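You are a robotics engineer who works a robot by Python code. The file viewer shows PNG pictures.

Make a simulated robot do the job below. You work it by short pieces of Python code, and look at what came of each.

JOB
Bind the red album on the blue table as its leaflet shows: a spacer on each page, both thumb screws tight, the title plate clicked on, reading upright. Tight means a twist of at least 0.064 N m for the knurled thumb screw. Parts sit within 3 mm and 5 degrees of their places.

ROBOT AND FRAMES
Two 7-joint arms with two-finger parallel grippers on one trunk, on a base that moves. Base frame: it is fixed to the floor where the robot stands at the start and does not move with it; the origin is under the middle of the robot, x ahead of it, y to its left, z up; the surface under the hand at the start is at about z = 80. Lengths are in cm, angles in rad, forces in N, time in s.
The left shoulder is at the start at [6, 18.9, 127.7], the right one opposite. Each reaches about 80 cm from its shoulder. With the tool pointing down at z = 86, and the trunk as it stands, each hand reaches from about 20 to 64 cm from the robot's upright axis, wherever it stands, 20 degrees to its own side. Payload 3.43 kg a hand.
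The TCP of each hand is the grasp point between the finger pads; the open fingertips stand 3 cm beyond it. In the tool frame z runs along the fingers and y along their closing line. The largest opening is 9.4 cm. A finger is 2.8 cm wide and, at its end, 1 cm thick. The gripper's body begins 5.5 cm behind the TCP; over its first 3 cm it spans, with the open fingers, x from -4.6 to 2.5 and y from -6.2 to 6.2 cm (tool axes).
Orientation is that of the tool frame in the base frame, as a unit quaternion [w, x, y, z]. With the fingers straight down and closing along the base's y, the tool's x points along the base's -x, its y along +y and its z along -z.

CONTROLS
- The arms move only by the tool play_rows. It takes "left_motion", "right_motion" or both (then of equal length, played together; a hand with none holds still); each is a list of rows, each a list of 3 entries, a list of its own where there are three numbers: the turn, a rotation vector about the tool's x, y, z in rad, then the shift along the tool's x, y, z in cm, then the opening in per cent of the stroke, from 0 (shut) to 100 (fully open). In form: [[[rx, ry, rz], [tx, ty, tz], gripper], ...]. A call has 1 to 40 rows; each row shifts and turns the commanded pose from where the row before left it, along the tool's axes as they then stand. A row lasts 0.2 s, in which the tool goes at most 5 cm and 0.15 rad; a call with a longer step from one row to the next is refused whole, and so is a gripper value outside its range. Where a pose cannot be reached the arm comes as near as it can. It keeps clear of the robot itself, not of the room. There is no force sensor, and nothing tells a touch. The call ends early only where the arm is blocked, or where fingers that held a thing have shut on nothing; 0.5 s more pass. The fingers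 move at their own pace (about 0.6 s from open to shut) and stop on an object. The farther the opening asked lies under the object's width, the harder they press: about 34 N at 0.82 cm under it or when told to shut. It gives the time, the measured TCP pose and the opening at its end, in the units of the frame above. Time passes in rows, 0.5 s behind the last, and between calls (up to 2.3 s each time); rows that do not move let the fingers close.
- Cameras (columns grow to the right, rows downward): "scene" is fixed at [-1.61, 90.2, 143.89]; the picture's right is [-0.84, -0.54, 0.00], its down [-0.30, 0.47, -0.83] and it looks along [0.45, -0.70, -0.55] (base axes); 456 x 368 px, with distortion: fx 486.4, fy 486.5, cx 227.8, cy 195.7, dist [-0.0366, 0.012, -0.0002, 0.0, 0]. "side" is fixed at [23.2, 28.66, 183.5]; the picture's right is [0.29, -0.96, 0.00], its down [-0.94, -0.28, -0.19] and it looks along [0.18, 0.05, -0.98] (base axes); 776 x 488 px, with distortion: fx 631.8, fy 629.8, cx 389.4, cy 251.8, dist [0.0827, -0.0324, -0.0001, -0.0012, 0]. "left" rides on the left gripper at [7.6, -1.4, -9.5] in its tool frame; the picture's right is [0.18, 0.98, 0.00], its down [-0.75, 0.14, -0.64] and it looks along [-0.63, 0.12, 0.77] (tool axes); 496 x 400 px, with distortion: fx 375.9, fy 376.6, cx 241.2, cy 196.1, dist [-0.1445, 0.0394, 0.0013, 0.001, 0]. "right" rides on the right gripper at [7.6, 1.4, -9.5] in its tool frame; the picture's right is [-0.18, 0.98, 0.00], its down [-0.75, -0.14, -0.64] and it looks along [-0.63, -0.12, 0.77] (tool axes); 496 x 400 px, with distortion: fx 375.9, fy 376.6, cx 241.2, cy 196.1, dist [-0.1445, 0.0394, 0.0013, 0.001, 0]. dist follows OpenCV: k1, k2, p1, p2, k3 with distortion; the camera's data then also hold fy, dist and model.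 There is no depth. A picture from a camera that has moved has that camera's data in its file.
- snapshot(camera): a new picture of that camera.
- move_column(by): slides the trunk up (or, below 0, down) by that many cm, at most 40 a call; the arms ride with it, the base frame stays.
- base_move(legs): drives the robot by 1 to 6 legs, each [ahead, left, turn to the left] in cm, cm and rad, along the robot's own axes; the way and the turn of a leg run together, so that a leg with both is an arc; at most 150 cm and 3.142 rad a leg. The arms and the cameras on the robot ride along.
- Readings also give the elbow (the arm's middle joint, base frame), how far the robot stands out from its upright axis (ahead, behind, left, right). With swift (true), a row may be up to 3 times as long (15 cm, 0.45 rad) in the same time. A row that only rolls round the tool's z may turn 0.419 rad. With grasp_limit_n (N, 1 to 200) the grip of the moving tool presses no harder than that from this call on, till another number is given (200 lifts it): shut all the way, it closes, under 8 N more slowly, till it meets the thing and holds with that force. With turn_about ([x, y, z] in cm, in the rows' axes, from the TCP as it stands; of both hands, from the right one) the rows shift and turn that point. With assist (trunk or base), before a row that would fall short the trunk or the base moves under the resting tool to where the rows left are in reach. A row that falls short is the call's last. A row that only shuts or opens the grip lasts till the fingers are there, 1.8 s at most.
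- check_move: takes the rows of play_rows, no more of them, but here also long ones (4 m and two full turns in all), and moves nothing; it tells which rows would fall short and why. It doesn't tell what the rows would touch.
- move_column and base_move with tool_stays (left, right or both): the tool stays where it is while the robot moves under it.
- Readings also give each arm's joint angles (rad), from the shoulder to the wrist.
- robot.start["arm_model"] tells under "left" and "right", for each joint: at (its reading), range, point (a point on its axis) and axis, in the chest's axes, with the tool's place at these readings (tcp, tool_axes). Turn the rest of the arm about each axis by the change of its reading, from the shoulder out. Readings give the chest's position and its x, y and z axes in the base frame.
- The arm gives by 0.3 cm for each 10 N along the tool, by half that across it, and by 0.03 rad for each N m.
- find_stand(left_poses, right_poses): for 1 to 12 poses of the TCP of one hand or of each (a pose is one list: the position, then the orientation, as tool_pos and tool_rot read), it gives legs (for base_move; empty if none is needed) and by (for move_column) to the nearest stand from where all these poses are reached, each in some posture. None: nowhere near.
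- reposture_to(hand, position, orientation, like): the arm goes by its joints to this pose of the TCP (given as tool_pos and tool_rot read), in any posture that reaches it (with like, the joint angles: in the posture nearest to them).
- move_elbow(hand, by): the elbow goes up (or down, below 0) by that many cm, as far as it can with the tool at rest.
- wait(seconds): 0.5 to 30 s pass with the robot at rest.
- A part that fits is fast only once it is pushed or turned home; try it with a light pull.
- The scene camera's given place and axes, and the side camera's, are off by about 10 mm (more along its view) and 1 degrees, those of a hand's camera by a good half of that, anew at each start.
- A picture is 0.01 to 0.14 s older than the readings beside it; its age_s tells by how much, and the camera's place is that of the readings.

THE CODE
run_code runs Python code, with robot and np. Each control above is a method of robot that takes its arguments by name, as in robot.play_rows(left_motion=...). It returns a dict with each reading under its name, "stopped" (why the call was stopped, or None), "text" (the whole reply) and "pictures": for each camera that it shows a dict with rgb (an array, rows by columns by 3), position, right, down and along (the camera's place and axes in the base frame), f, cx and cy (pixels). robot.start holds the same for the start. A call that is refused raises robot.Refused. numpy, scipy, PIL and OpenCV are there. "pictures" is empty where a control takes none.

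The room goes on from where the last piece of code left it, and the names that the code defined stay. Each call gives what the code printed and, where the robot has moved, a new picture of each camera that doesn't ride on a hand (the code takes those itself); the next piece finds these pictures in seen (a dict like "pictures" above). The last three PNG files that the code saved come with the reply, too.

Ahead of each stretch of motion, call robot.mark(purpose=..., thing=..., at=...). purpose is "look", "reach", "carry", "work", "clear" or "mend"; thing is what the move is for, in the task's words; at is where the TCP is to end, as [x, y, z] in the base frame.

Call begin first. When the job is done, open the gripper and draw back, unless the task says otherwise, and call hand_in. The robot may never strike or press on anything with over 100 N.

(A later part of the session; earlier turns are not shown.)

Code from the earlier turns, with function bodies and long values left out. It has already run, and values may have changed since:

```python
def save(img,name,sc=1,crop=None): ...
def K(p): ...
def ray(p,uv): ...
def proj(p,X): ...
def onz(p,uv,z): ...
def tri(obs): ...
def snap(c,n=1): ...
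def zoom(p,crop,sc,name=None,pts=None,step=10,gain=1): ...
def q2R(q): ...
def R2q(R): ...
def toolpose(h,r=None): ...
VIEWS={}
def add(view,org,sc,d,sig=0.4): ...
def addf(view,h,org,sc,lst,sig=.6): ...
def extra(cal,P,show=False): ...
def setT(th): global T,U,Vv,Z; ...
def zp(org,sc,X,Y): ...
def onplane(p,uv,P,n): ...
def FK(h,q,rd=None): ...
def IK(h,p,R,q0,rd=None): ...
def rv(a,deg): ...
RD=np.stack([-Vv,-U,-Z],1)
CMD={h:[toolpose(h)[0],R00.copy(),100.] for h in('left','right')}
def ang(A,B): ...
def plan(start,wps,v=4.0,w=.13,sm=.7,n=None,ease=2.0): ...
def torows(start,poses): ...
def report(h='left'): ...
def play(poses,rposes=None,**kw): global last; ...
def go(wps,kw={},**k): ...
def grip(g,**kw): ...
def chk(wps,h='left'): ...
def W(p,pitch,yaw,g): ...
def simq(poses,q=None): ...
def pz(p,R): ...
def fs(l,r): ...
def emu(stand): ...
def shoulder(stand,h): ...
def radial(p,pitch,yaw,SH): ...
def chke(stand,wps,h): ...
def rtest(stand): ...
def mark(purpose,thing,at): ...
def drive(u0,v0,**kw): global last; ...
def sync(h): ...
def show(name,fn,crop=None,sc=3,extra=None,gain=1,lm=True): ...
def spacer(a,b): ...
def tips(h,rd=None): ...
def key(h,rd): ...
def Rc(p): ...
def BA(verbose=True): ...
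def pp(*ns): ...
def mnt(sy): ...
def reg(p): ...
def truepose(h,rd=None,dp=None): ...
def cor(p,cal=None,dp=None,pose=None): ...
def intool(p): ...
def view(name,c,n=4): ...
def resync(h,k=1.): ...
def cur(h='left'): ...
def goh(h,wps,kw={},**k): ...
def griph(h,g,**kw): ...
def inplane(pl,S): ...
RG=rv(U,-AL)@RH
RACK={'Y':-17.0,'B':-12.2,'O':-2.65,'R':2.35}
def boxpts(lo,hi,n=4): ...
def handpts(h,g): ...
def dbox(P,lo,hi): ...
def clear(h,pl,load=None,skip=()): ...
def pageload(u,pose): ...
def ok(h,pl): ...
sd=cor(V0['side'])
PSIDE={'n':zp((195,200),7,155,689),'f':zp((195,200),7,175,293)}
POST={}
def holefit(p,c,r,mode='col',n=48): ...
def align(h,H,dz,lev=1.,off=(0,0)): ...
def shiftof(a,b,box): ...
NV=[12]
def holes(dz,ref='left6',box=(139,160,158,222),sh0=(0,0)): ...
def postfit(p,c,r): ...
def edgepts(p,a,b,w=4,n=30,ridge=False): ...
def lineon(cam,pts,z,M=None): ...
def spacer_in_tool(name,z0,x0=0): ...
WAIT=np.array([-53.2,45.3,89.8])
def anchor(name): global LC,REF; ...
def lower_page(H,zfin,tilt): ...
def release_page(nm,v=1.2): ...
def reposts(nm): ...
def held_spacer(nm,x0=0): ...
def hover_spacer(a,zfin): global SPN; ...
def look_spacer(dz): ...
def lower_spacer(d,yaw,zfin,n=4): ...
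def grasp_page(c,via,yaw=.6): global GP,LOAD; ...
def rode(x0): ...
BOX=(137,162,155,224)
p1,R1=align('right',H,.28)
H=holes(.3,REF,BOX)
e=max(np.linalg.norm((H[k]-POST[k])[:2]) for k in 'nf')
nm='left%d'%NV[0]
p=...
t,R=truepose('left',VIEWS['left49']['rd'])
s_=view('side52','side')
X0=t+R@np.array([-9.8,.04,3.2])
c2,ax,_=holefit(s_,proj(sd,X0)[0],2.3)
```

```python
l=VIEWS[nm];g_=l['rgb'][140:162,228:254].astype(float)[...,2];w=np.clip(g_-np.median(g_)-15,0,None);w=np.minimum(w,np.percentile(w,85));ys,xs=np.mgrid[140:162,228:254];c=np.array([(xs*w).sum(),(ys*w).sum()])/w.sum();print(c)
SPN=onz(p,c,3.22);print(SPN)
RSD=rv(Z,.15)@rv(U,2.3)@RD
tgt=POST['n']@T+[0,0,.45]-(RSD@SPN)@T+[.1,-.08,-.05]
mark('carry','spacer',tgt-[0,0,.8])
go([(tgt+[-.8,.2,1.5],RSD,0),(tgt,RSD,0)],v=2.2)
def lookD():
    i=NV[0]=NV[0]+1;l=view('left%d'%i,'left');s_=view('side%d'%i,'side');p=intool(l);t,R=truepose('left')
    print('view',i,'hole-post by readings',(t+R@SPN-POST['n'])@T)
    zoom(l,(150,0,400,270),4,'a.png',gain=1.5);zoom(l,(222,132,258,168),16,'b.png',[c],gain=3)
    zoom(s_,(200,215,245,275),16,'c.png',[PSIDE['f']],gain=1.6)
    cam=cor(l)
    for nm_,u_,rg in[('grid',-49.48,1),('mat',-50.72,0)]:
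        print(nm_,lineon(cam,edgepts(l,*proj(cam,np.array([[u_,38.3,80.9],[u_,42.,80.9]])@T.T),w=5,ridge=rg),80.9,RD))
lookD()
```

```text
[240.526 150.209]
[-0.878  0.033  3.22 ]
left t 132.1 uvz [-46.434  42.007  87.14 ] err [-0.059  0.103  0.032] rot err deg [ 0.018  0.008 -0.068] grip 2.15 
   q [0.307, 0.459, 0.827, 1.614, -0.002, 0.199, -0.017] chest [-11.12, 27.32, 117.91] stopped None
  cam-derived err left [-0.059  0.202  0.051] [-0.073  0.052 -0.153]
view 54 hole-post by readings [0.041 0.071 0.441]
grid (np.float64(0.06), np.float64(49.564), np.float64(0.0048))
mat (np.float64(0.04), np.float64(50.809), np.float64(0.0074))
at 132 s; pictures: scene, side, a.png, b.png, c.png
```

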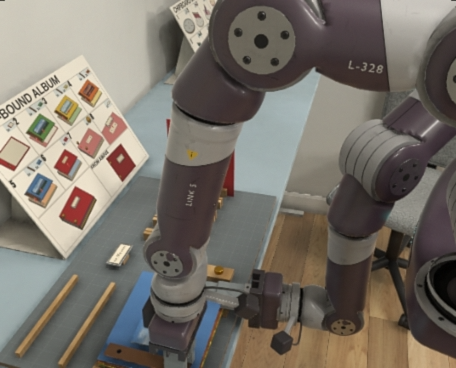

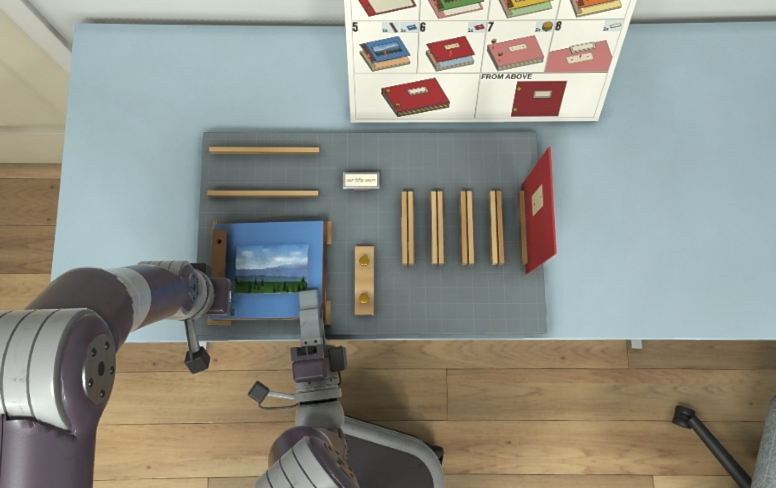

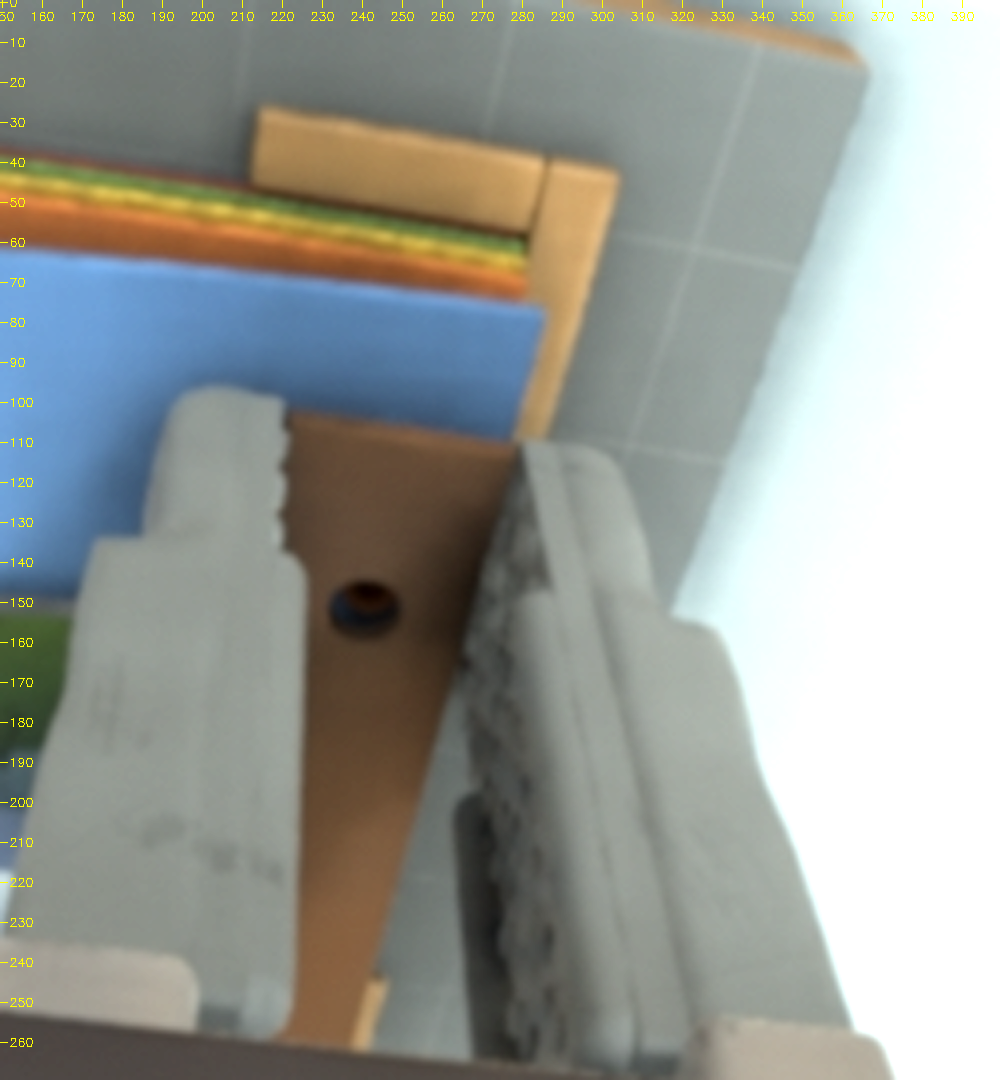

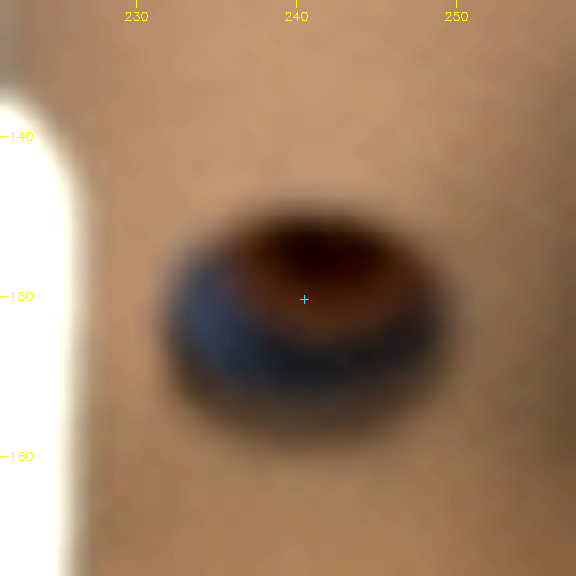

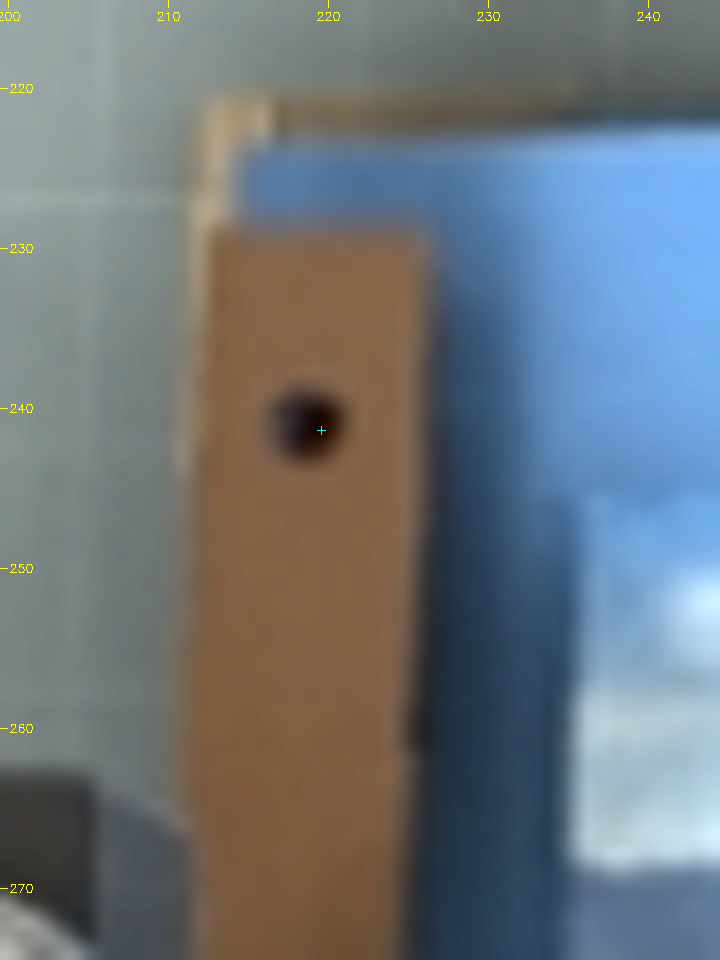

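```python
nm=release_page('blue page',1.0)
lookD()
```

```text
every row is in reach
right t 134.2 uvz [-27.469  40.38   85.14 ] err [ 0.031 -0.171  0.11 ] rot err deg [-0.206  0.334 -0.122] grip 1.36 
   q [-0.895, 1.306, 0.693, 1.297, 0.51, -1.717, 1.534] chest [-11.11, 27.3, 117.91] stopped None
  cam-derived err left [-0.076  0.199  0.068] [-0.079 -0.02  -0.144]
  cam-derived err right [-0.044 -0.142  0.171] [-0.215  0.16   0.015]
  cam-derived err left [-0.076  0.199  0.068] [-0.079 -0.02  -0.144]
view 56 hole-post by readings [0.028 0.072 0.454]
grid (np.float64(0.01), np.float64(49.557), np.float64(0.0033))
mat (np.float64(0.09), np.float64(50.805), np.float64(0.0072))
at 134 s; pictures: scene, side, a.png, b.png, c.png
```

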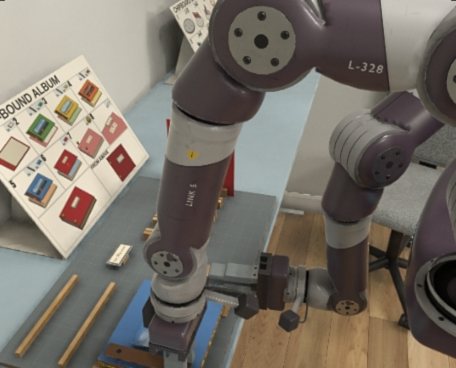

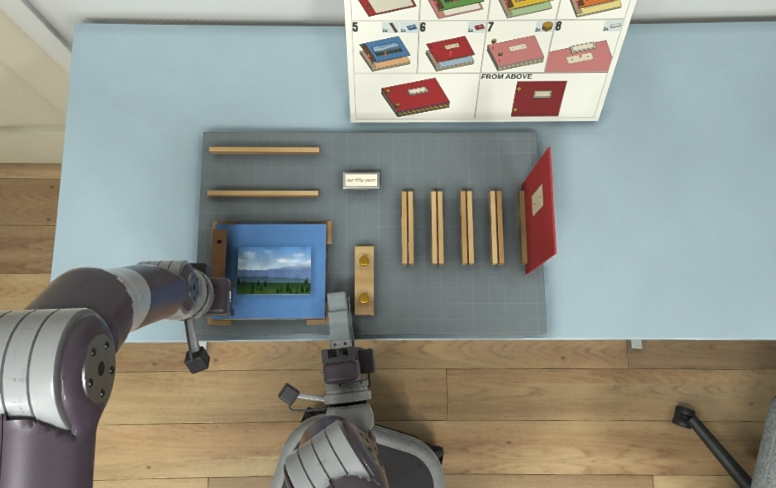

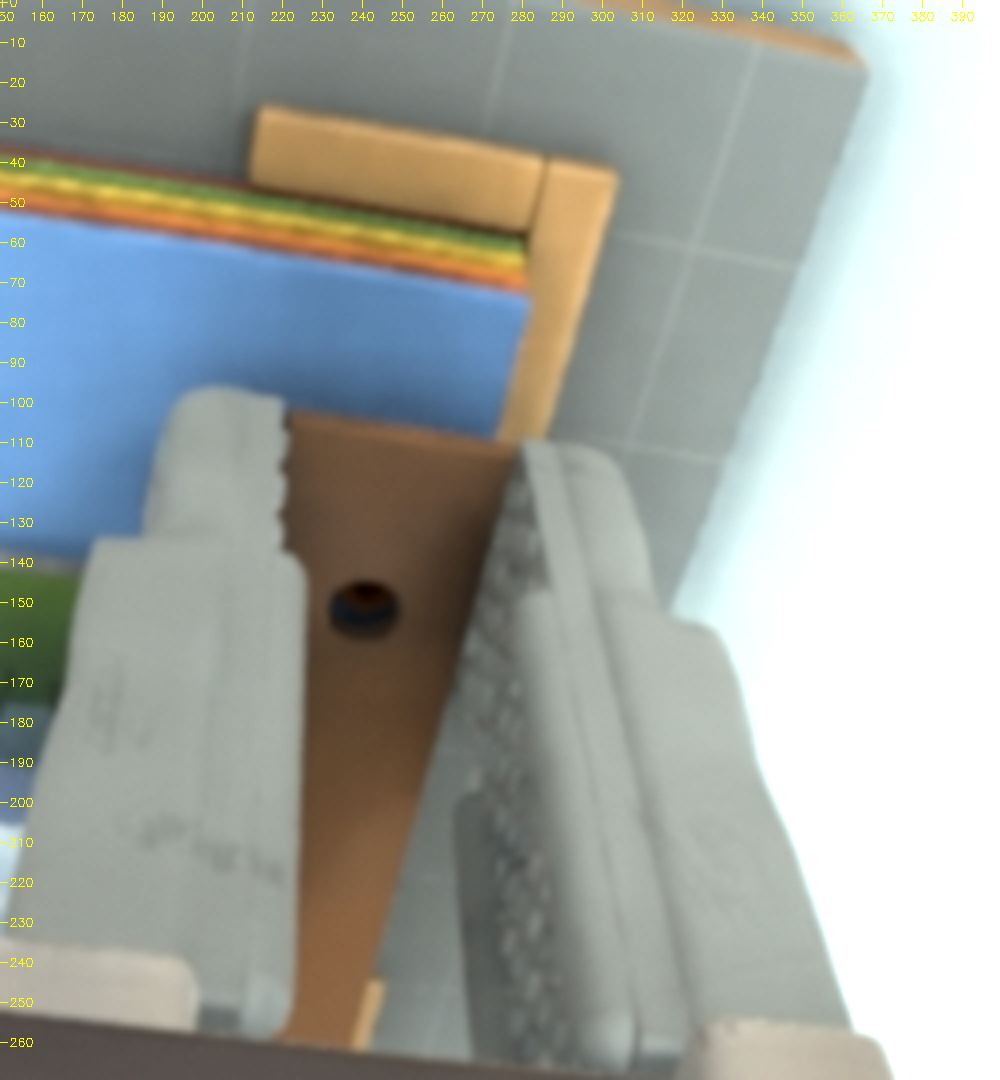

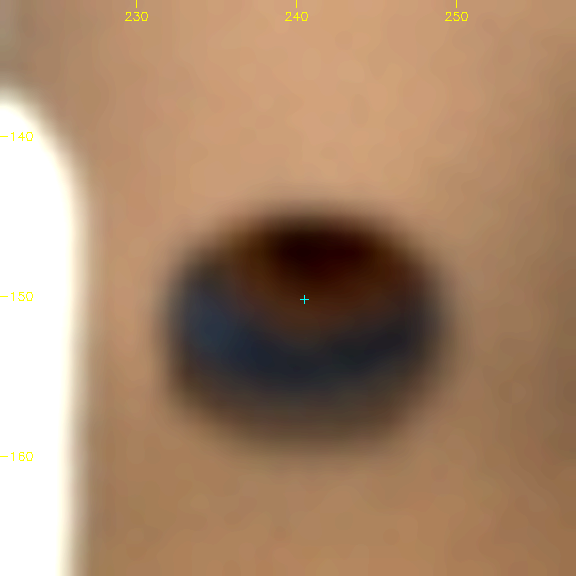

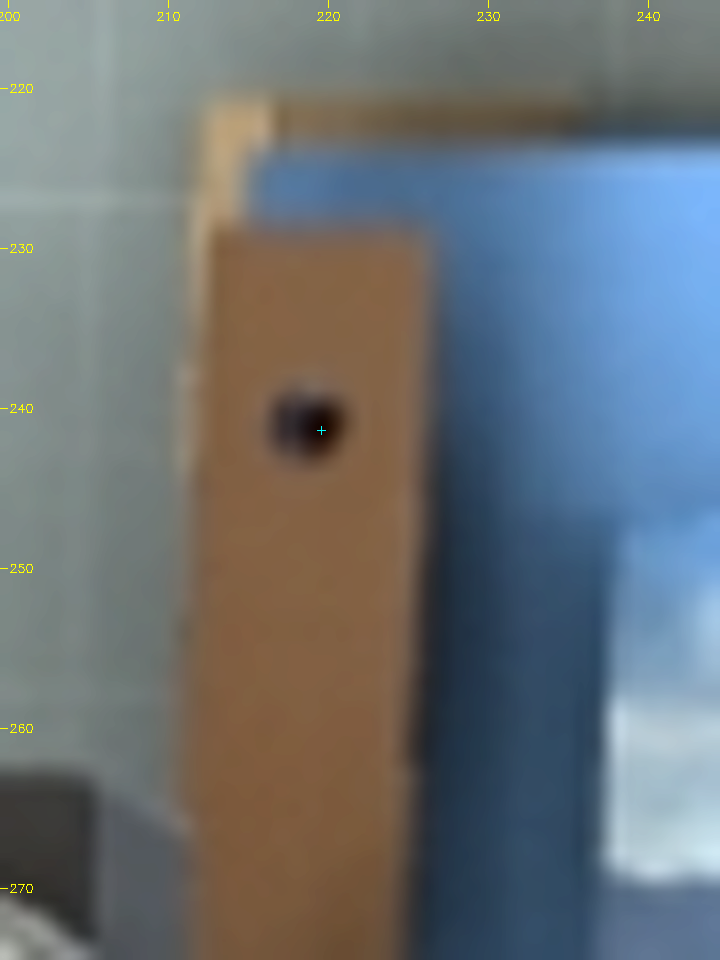

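```python
p0=cur();mark('carry','spacer',p0+[.05,.05,-.8]);R1=rv(Z,-.1)@RSD
pl=plan(CMD['left'],[(p0+[.05,.05,-.12],R1,0)],n=1);pl+=plan(pl[-1],[(p0+[.05,.05,-.8],R1,0)],n=3);play(pl)
lookD()
```

```text
left t 135.4 uvz [-46.659  42.094  86.51 ] err [-0.333  0.14   0.202] rot err deg [ 0.132 -0.009  0.032] grip 2.15 
   q [0.307, 0.483, 0.833, 1.597, 0.002, 0.187, -0.019] chest [-11.14, 27.31, 117.91] stopped None
  cam-derived err left [-0.103  0.145  0.095] [ 0.031 -0.06   0.073]
view 57 hole-post by readings [-0.066  0.118 -0.25 ]
grid (np.float64(-0.06), np.float64(49.68), np.float64(0.003))
mat (np.float64(0.25), np.float64(50.903), np.float64(0.0026))
at 135 s; pictures: scene, side, a.png, b.png, c.png
```

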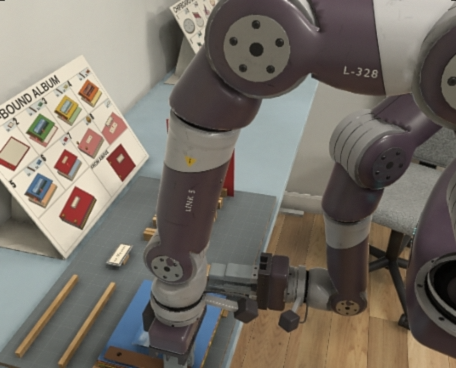

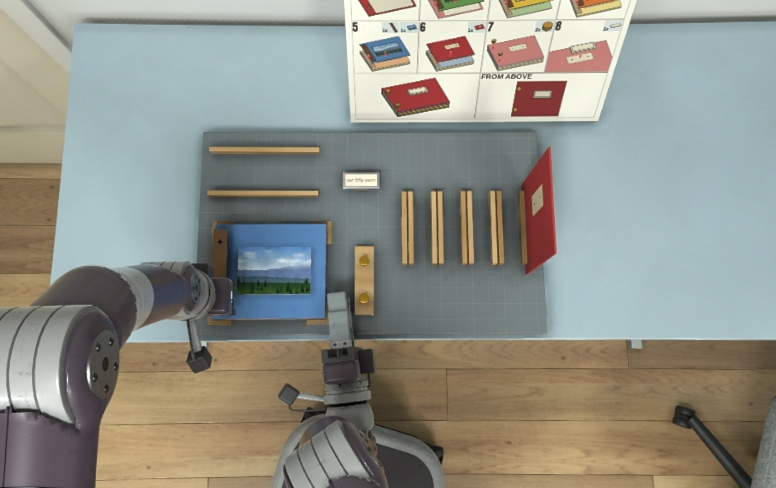

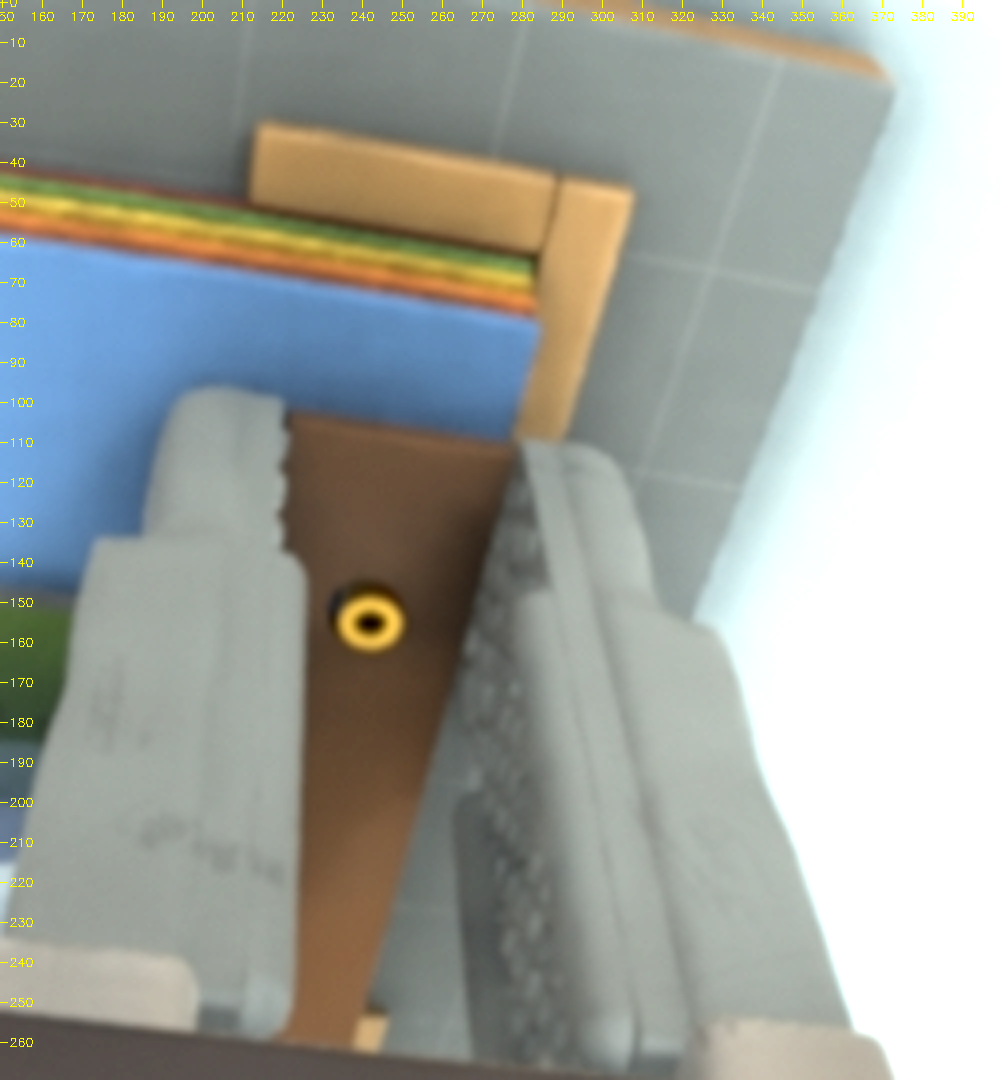

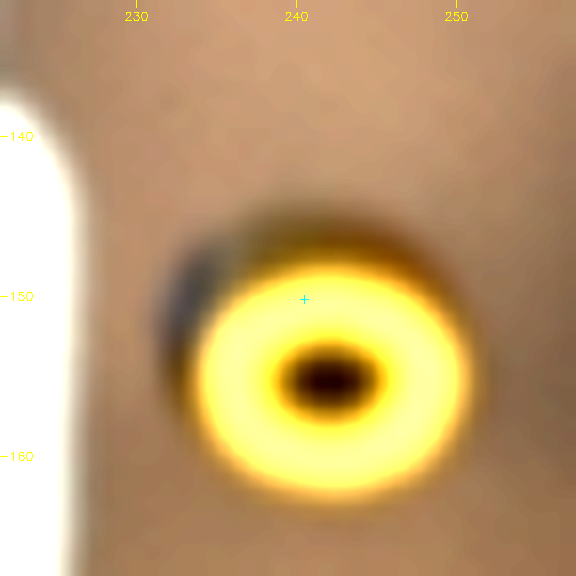

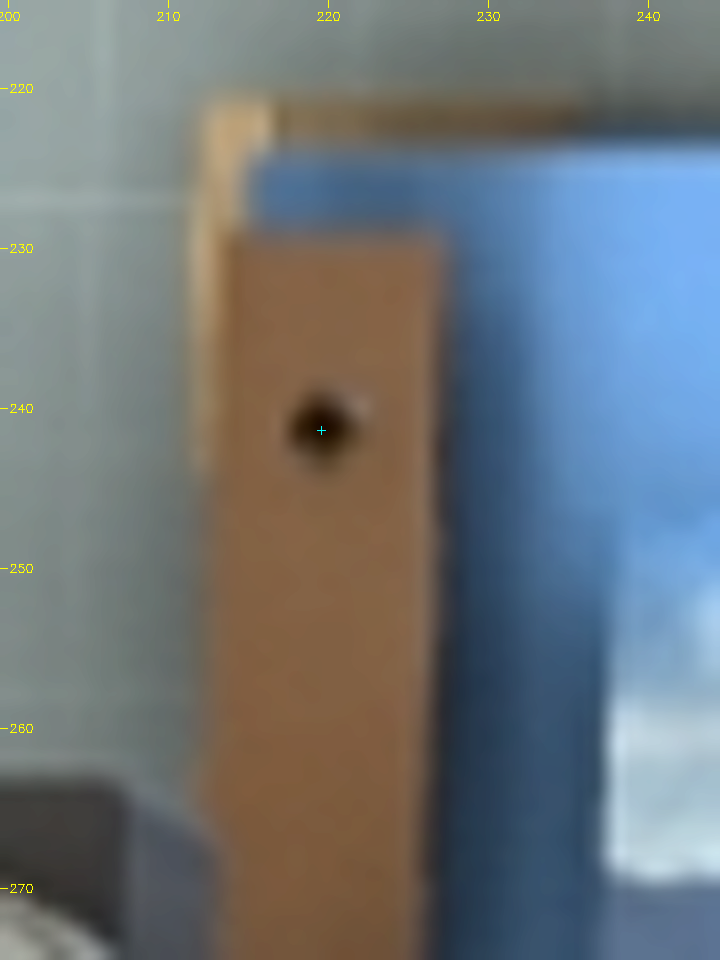

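```python
for n_ in('left56','left57'): print(lineon(intool(VIEWS[n_]),edgepts(VIEWS[n_],(262,174),(243,240)),3.08))
mark('clear','spacer',WAIT)
st=[CMD['left'][0],R1,30];pl=[st]+plan(st,[(cur()+[0,0,2.2],R1,30),(WAIT,RD,22)],v=2.5);play(pl)
view('left58','left');NV[0]=58;anchor('left58');show('left58','a.png',(0,0,240,260),4,None,1.1,lm=False)
```

```text
(np.float64(-0.36), np.float64(1.101), np.float64(0.0029))
(np.float64(-0.19), np.float64(1.112), np.float64(0.0047))
left t 137.5 uvz [-53.365  45.398  89.77 ] err [-0.165  0.098 -0.03 ] rot err deg [-0.113  0.017  0.082] grip 2.24 
   q [0.485, 0.511, 0.709, 1.506, -0.007, 0.415, -0.19] chest [-11.12, 27.33, 117.91] stopped None
  cam-derived err left [-0.146  0.006  0.103] [-0.154  0.019  0.037]
posts px [array([94.032, 26.423]), array([102.533, 189.714])] dp [ 0.082 -0.092  0.006] [-0.033 -0.013  0.059] [-0.039 -0.009  0.043 -0.   ]
at 138 s; pictures: scene, side, a.png
```

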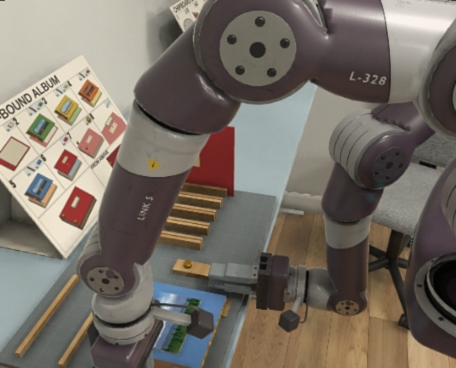

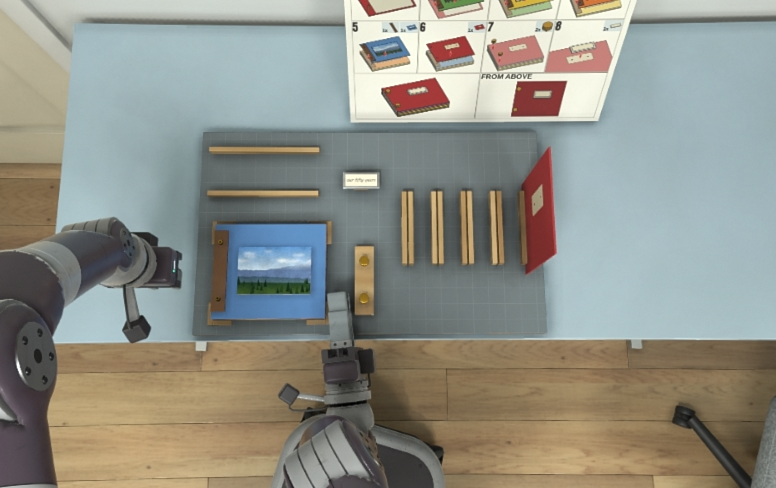

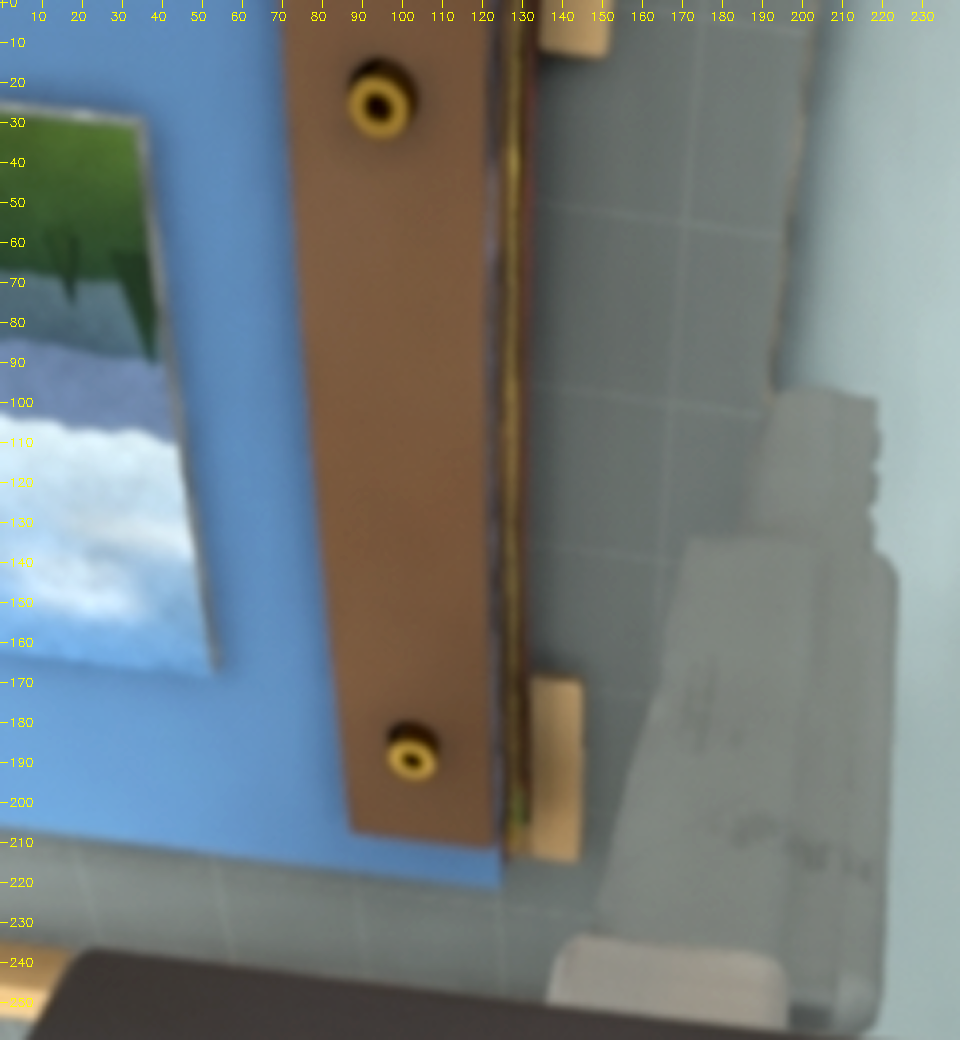

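```python
pg=np.array([2.4,48.85,96.95])
pl=plan(CMD['right'],[((-27,39.2,89.5),rv(Vv,70)@RG,16),((-1,39,96),rv(Vv,8)@RG,24),((pg[0],41.5,97.6),RG,27),(pg,RG,20)],v=3.5,sm=.5)
r=clear('right',pl);ok('right',pl);assert min(x[0] for x in r.values())>.25
mark('reach','front cover',pg)
play(None,pl+[pl[-1],[pl[-1][0],pl[-1][1],0]])
view('right59','right');show('right59','a.png',(100,0,496,280),3,gain=1.2,lm=False);NV[0]=60
GP=truepose('right');LOAD=pageload(2.33,GP);print(GP[0]@T)
```

```text
16 {'R': (0.34, 15), 'table': (1.3, 0), 'mat': (2.03, 0), 'screws': (0.76, 0), 'plate': (17.24, 0), 'other': (16.09, 1)}
every row is in reach
right t 141.8 uvz [ 2.376 48.993 97.14 ] err [-0.024  0.143  0.19 ] rot err deg [ 0.013 -0.031 -0.063] grip 0.66 
   q [0.077, 0.888, 0.579, 1.623, -0.367, -1.421, 0.017] chest [-11.23, 27.3, 117.9] stopped None
  cam-derived err right [-0.088  0.09   0.087] [-0.119 -0.047  0.008]
[ 2.344 48.967 97.088]
at 142 s; pictures: scene, side, a.png
```

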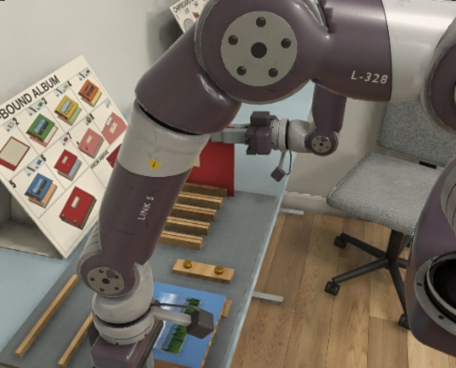

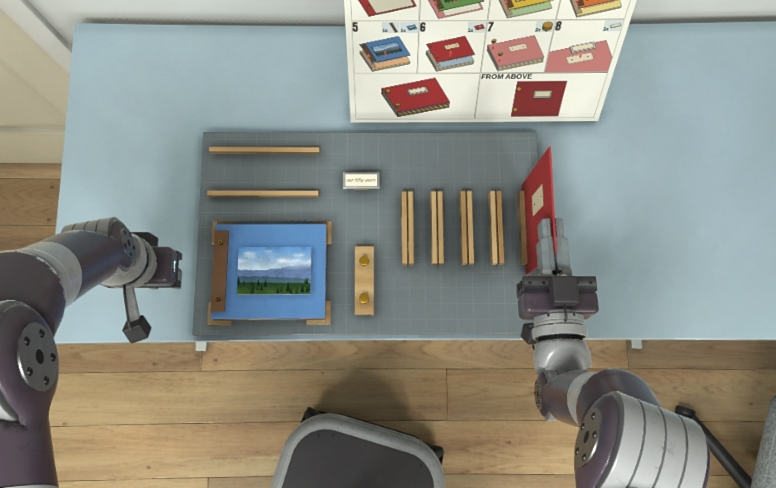

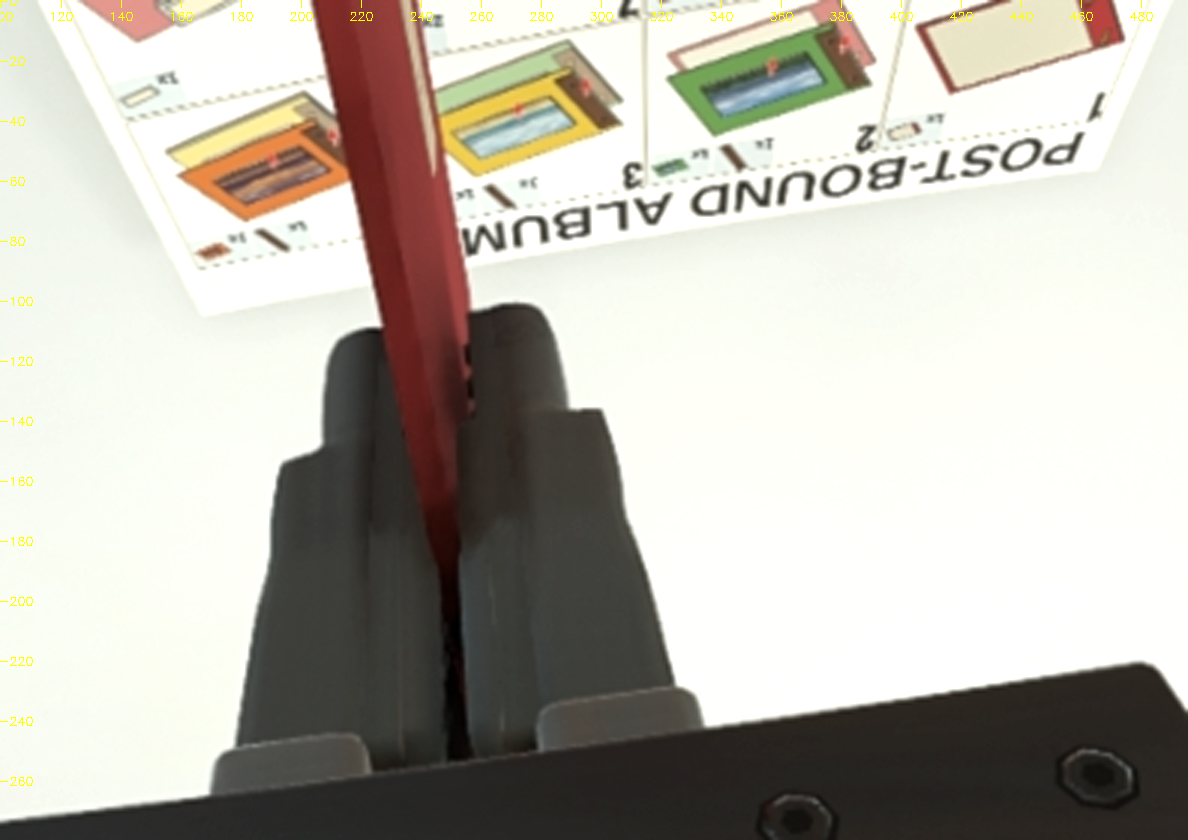

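```python
RP=rv(Z,.1)@rv(U,.5)@rv(Vv,82.8)@RG;HOV=np.array([-31.85,42.0,86.4])
p1=cur('right');del RACK['R']
pl=plan(CMD['right'],[(p1+[0,0,5.5],RG,0),((-8,46,101.5),rv(Vv,30)@RG,0),((-27,42.5,93.5),rv(Vv,78)@RG,0),(HOV+[.3,0,2.5],RP,0),(HOV,RP,0)],v=3.2,w=.12,sm=.5)
r=clear('right',pl,LOAD);ok('right',pl);print([(q[0]@T).round(1).tolist() for q in pl[:4]])
assert min(r[k][0] for k in r if k not in('mat','table'))>1.5
mark('carry','front cover',HOV-[0,0,.9])
play(None,pl)
BOX=(136,163,154,225)
H=holes(.85,REF,BOX)
```

```text
18 {'table': (0.96, 0), 'mat': (0.36, 0), 'screws': (4.32, 16), 'plate': (5.74, 8), 'other': (3.74, 16)}
every row is in reach
[[2.4, 48.8, 97.8], [2.4, 48.8, 100.1], [1.5, 48.6, 102.1], [-0.6, 48.0, 102.2]]
right t 145.8 uvz [-31.769  41.777  86.54 ] err [ 0.081 -0.223  0.14 ] rot err deg [ 0.172 -0.236  0.231] grip 0.66 
   q [-0.977, 1.295, 0.586, 1.314, 0.581, -1.614, 1.471] chest [-11.26, 27.41, 117.55] stopped None
  cam-derived err left [-0.194  0.041  0.096] [-0.117  0.082  0.024]
view 60 shift [-0.655 -0.383] 0.9808631864316851
n hole-post [ 0.161 -0.058  0.714] [array([0.1, 0.4]), array([0. , 0.1])] [15.7 19. ] [4.1 4.5]
f hole-post [ 0.109 -0.011  0.806] [array([-0.2, -0.2]), array([-0.1, -0.1])] [ 9.3 13.4] [3.9 4.4]
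dist 9.026879910041309
at 146 s; pictures: scene, side, a.png
```

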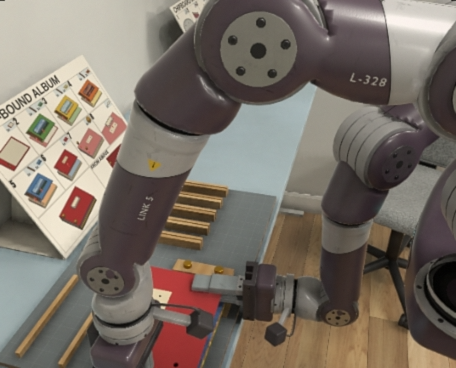

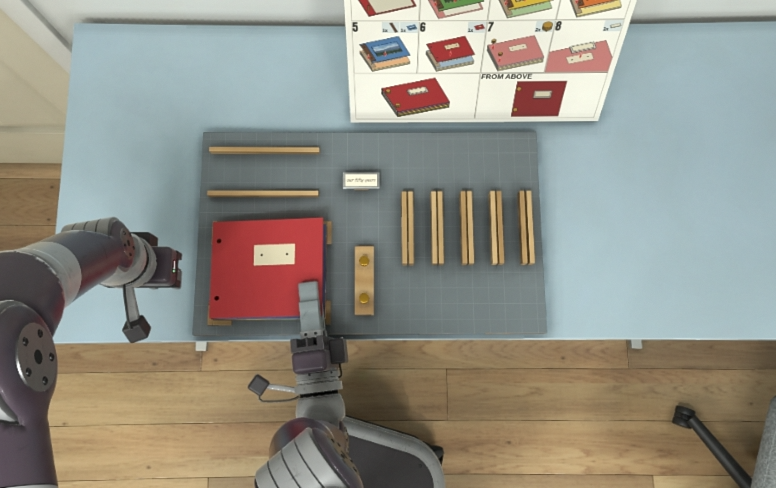

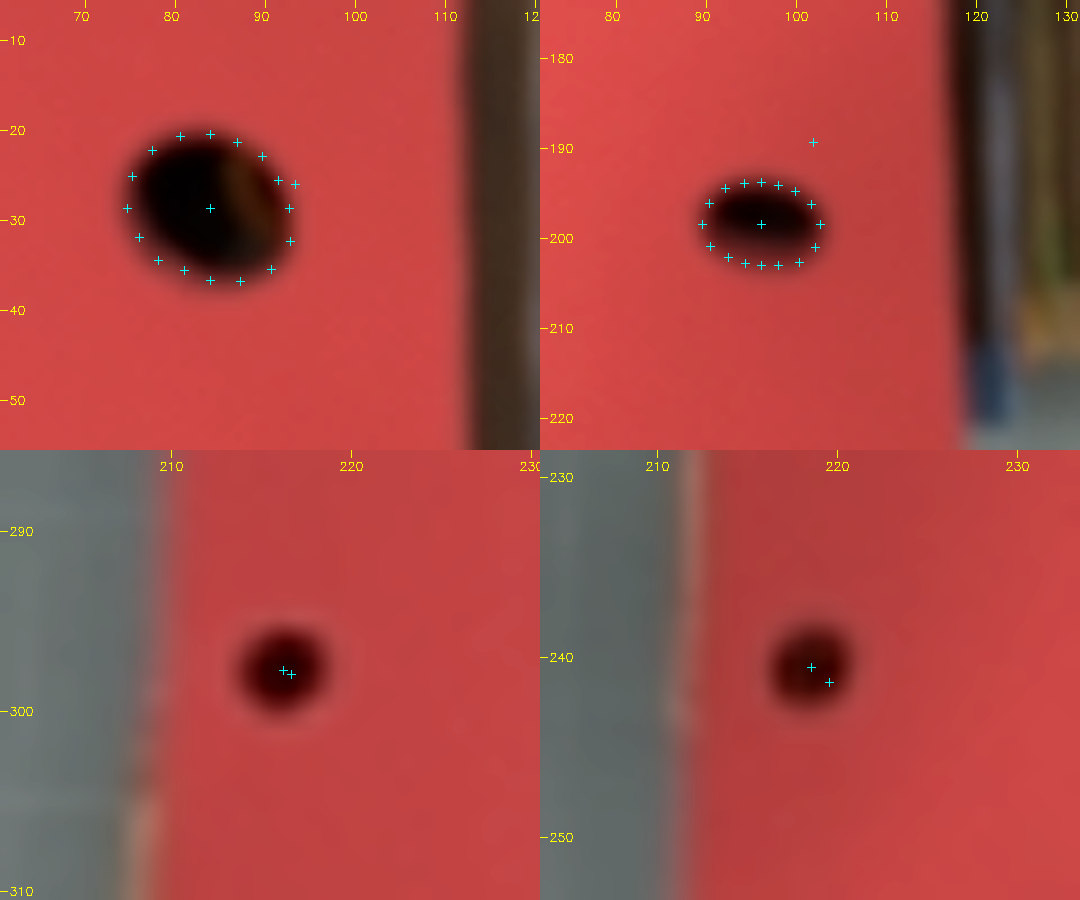

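```python
p1,R1=align('right',H,.3)
m=(POST['n']+POST['f'])/2@T;E=rv(Vv,.7);p1=m+(E@(T@(p1-m)))@T;R1=E@R1
goh('right',[(p1,R1,0)],n=2)
H=holes(.33,REF,BOX)
```

```text
shift [-0.135  0.035 -0.46 ] turn [-0.581 -0.001 -0.329]
right t 146.5 uvz [-32.082  41.881  85.75 ] err [-0.095 -0.092 -0.069] rot err deg [-0.101  0.015 -0.033] grip 0.66 
   q [-0.988, 1.314, 0.579, 1.293, 0.599, -1.597, 1.485] chest [-11.26, 27.42, 117.55] stopped None
  cam-derived err left [-0.191  0.049  0.085] [-0.132  0.073  0.031]
view 61 shift [-0.463 -0.021] 0.9508189656135703
n hole-post [-0.097  0.085  0.336] [array([0.1, 0.5]), array([0. , 0.1])] [15.9 18.4] [4.1 4.5]
f hole-post [-0.078  0.109  0.341] [array([-0.2, -0.2]), array([-0.1, -0.1])] [ 9.2 13.2] [4.3 4.7]
dist 9.00303287819094
at 147 s; pictures: scene, side, a.png
```

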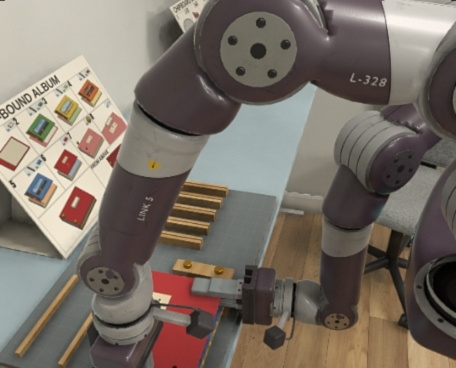

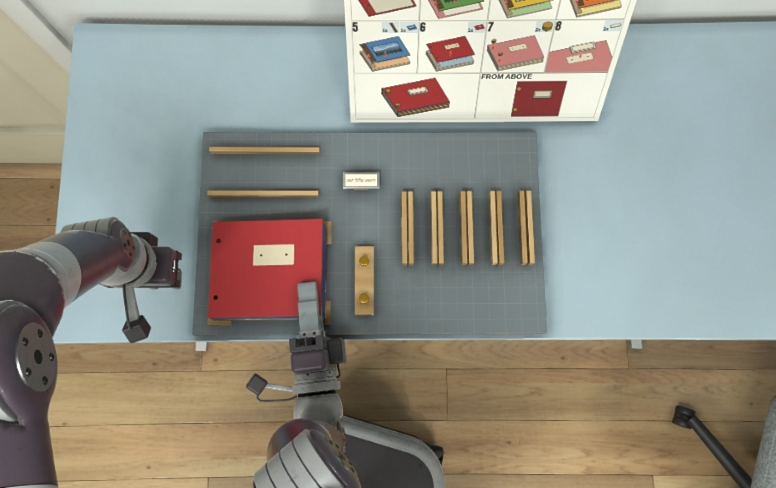

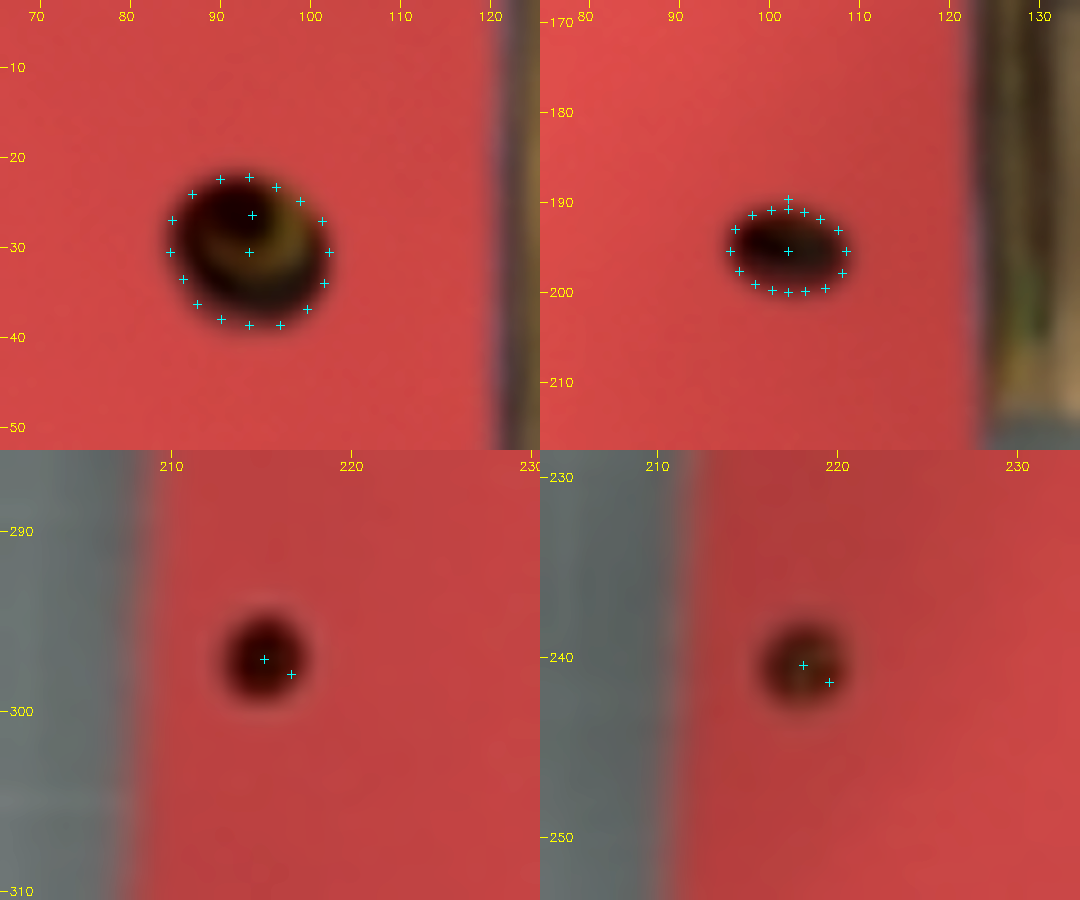

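```python
goh('right',[(cur('right')+[.1,-.09,-.08],CMD['right'][1],0)],n=1)
BOX=(139,163,157,225)
H=holes(.25,REF,BOX)
```

```text
right t 147.1 uvz [-31.911  41.861  85.71 ] err [-0.023 -0.022 -0.029] rot err deg [-0.101  0.015 -0.033] grip 0.66 
   q [-0.986, 1.312, 0.583, 1.297, 0.597, -1.6, 1.487] chest [-11.26, 27.42, 117.55] stopped None
  cam-derived err left [-0.194  0.04   0.085] [-0.13  0.07  0.03]
view 62 shift [-0.783 -0.02 ] 0.9805045392718467
n hole-post [ 0.027 -0.042  0.341] [array([0.1, 0.4]), array([0. , 0.1])] [15.2 18.9] [4.1 4.6]
f hole-post [0.03  0.003 0.326] [array([0.1, 0.1]), array([0., 0.])] [ 9.3 13. ] [4.  4.4]
dist 9.024520003170586
at 147 s; pictures: scene, side, a.png
```

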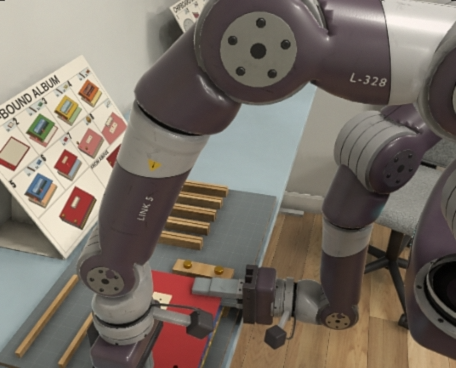

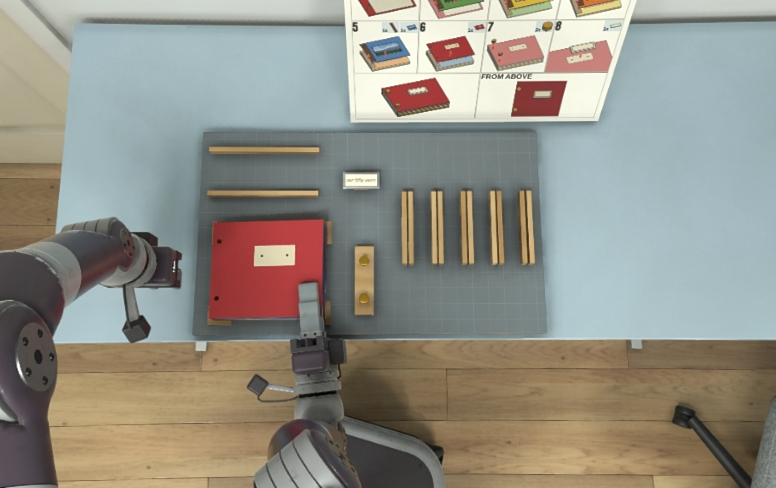

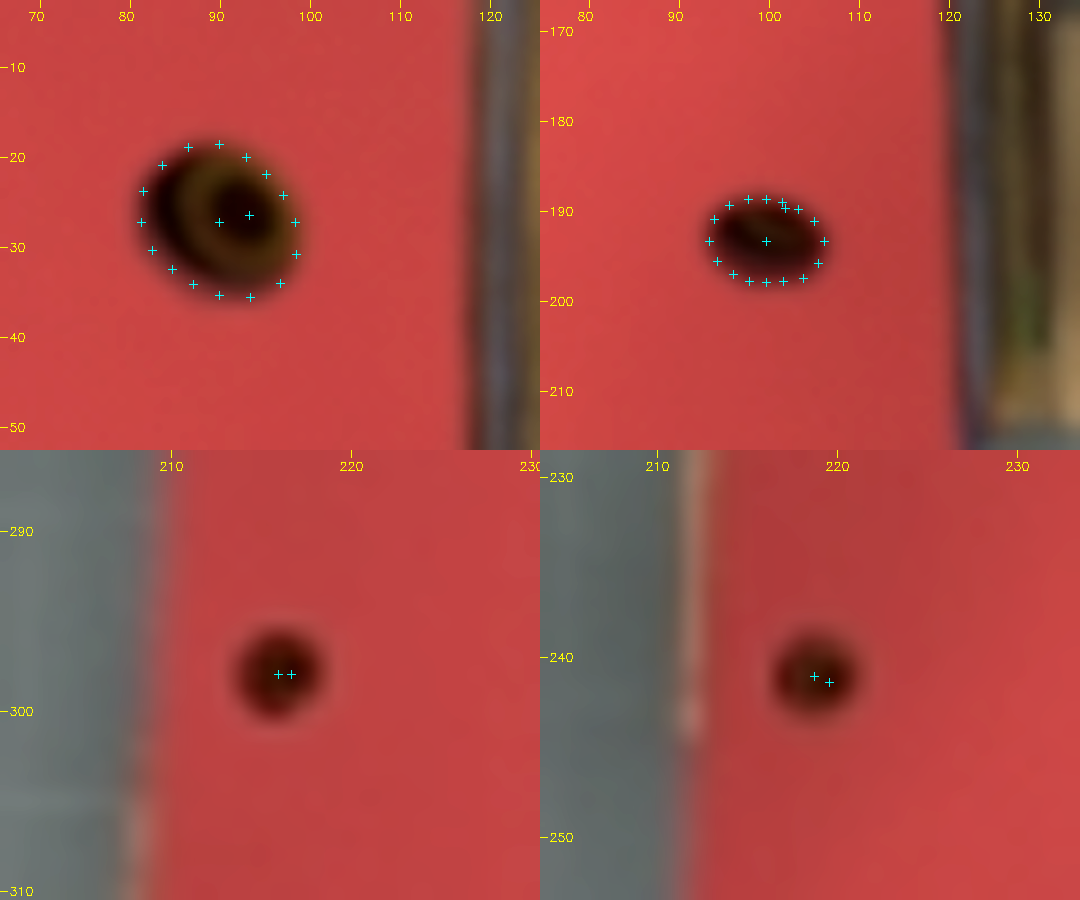

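```python
goh('right',[(cur('right')+[-.02,.02,-.25],rv(Vv,-.3)@CMD['right'][1],0)],n=2)
H=holes(.05,REF,BOX)
view('right63','right');show('right63','b.png',(100,0,350,280),3,gain=1.3,lm=False)
```

```text
right t 147.8 uvz [-31.925  41.813  85.57 ] err [-0.017 -0.09   0.081] rot err deg [-0.118  0.203  0.079] grip 0.66 
   q [-0.988, 1.319, 0.579, 1.29, 0.599, -1.597, 1.484] chest [-11.26, 27.42, 117.55] stopped None
  cam-derived err left [-0.194  0.042  0.082] [-0.128  0.068  0.028]
view 63 shift [-0.933 -0.014] 0.9775640456084335
n hole-post [-0.037 -0.012  0.117] [array([0.1, 0.4]), array([0. , 0.1])] [17.4 19.5] [4.1 4.5]
f hole-post [-0.026  0.059  0.057] [array([-0.3, -0.3]), array([-0.1, -0.1])] [ 9.1 15.3] [3.9 4.2]
dist 9.050838209957496
  cam-derived err right [-0.085 -0.043  0.054] [-0.12  0.29  0.14]
at 148 s; pictures: scene, side, a.png, b.png
```

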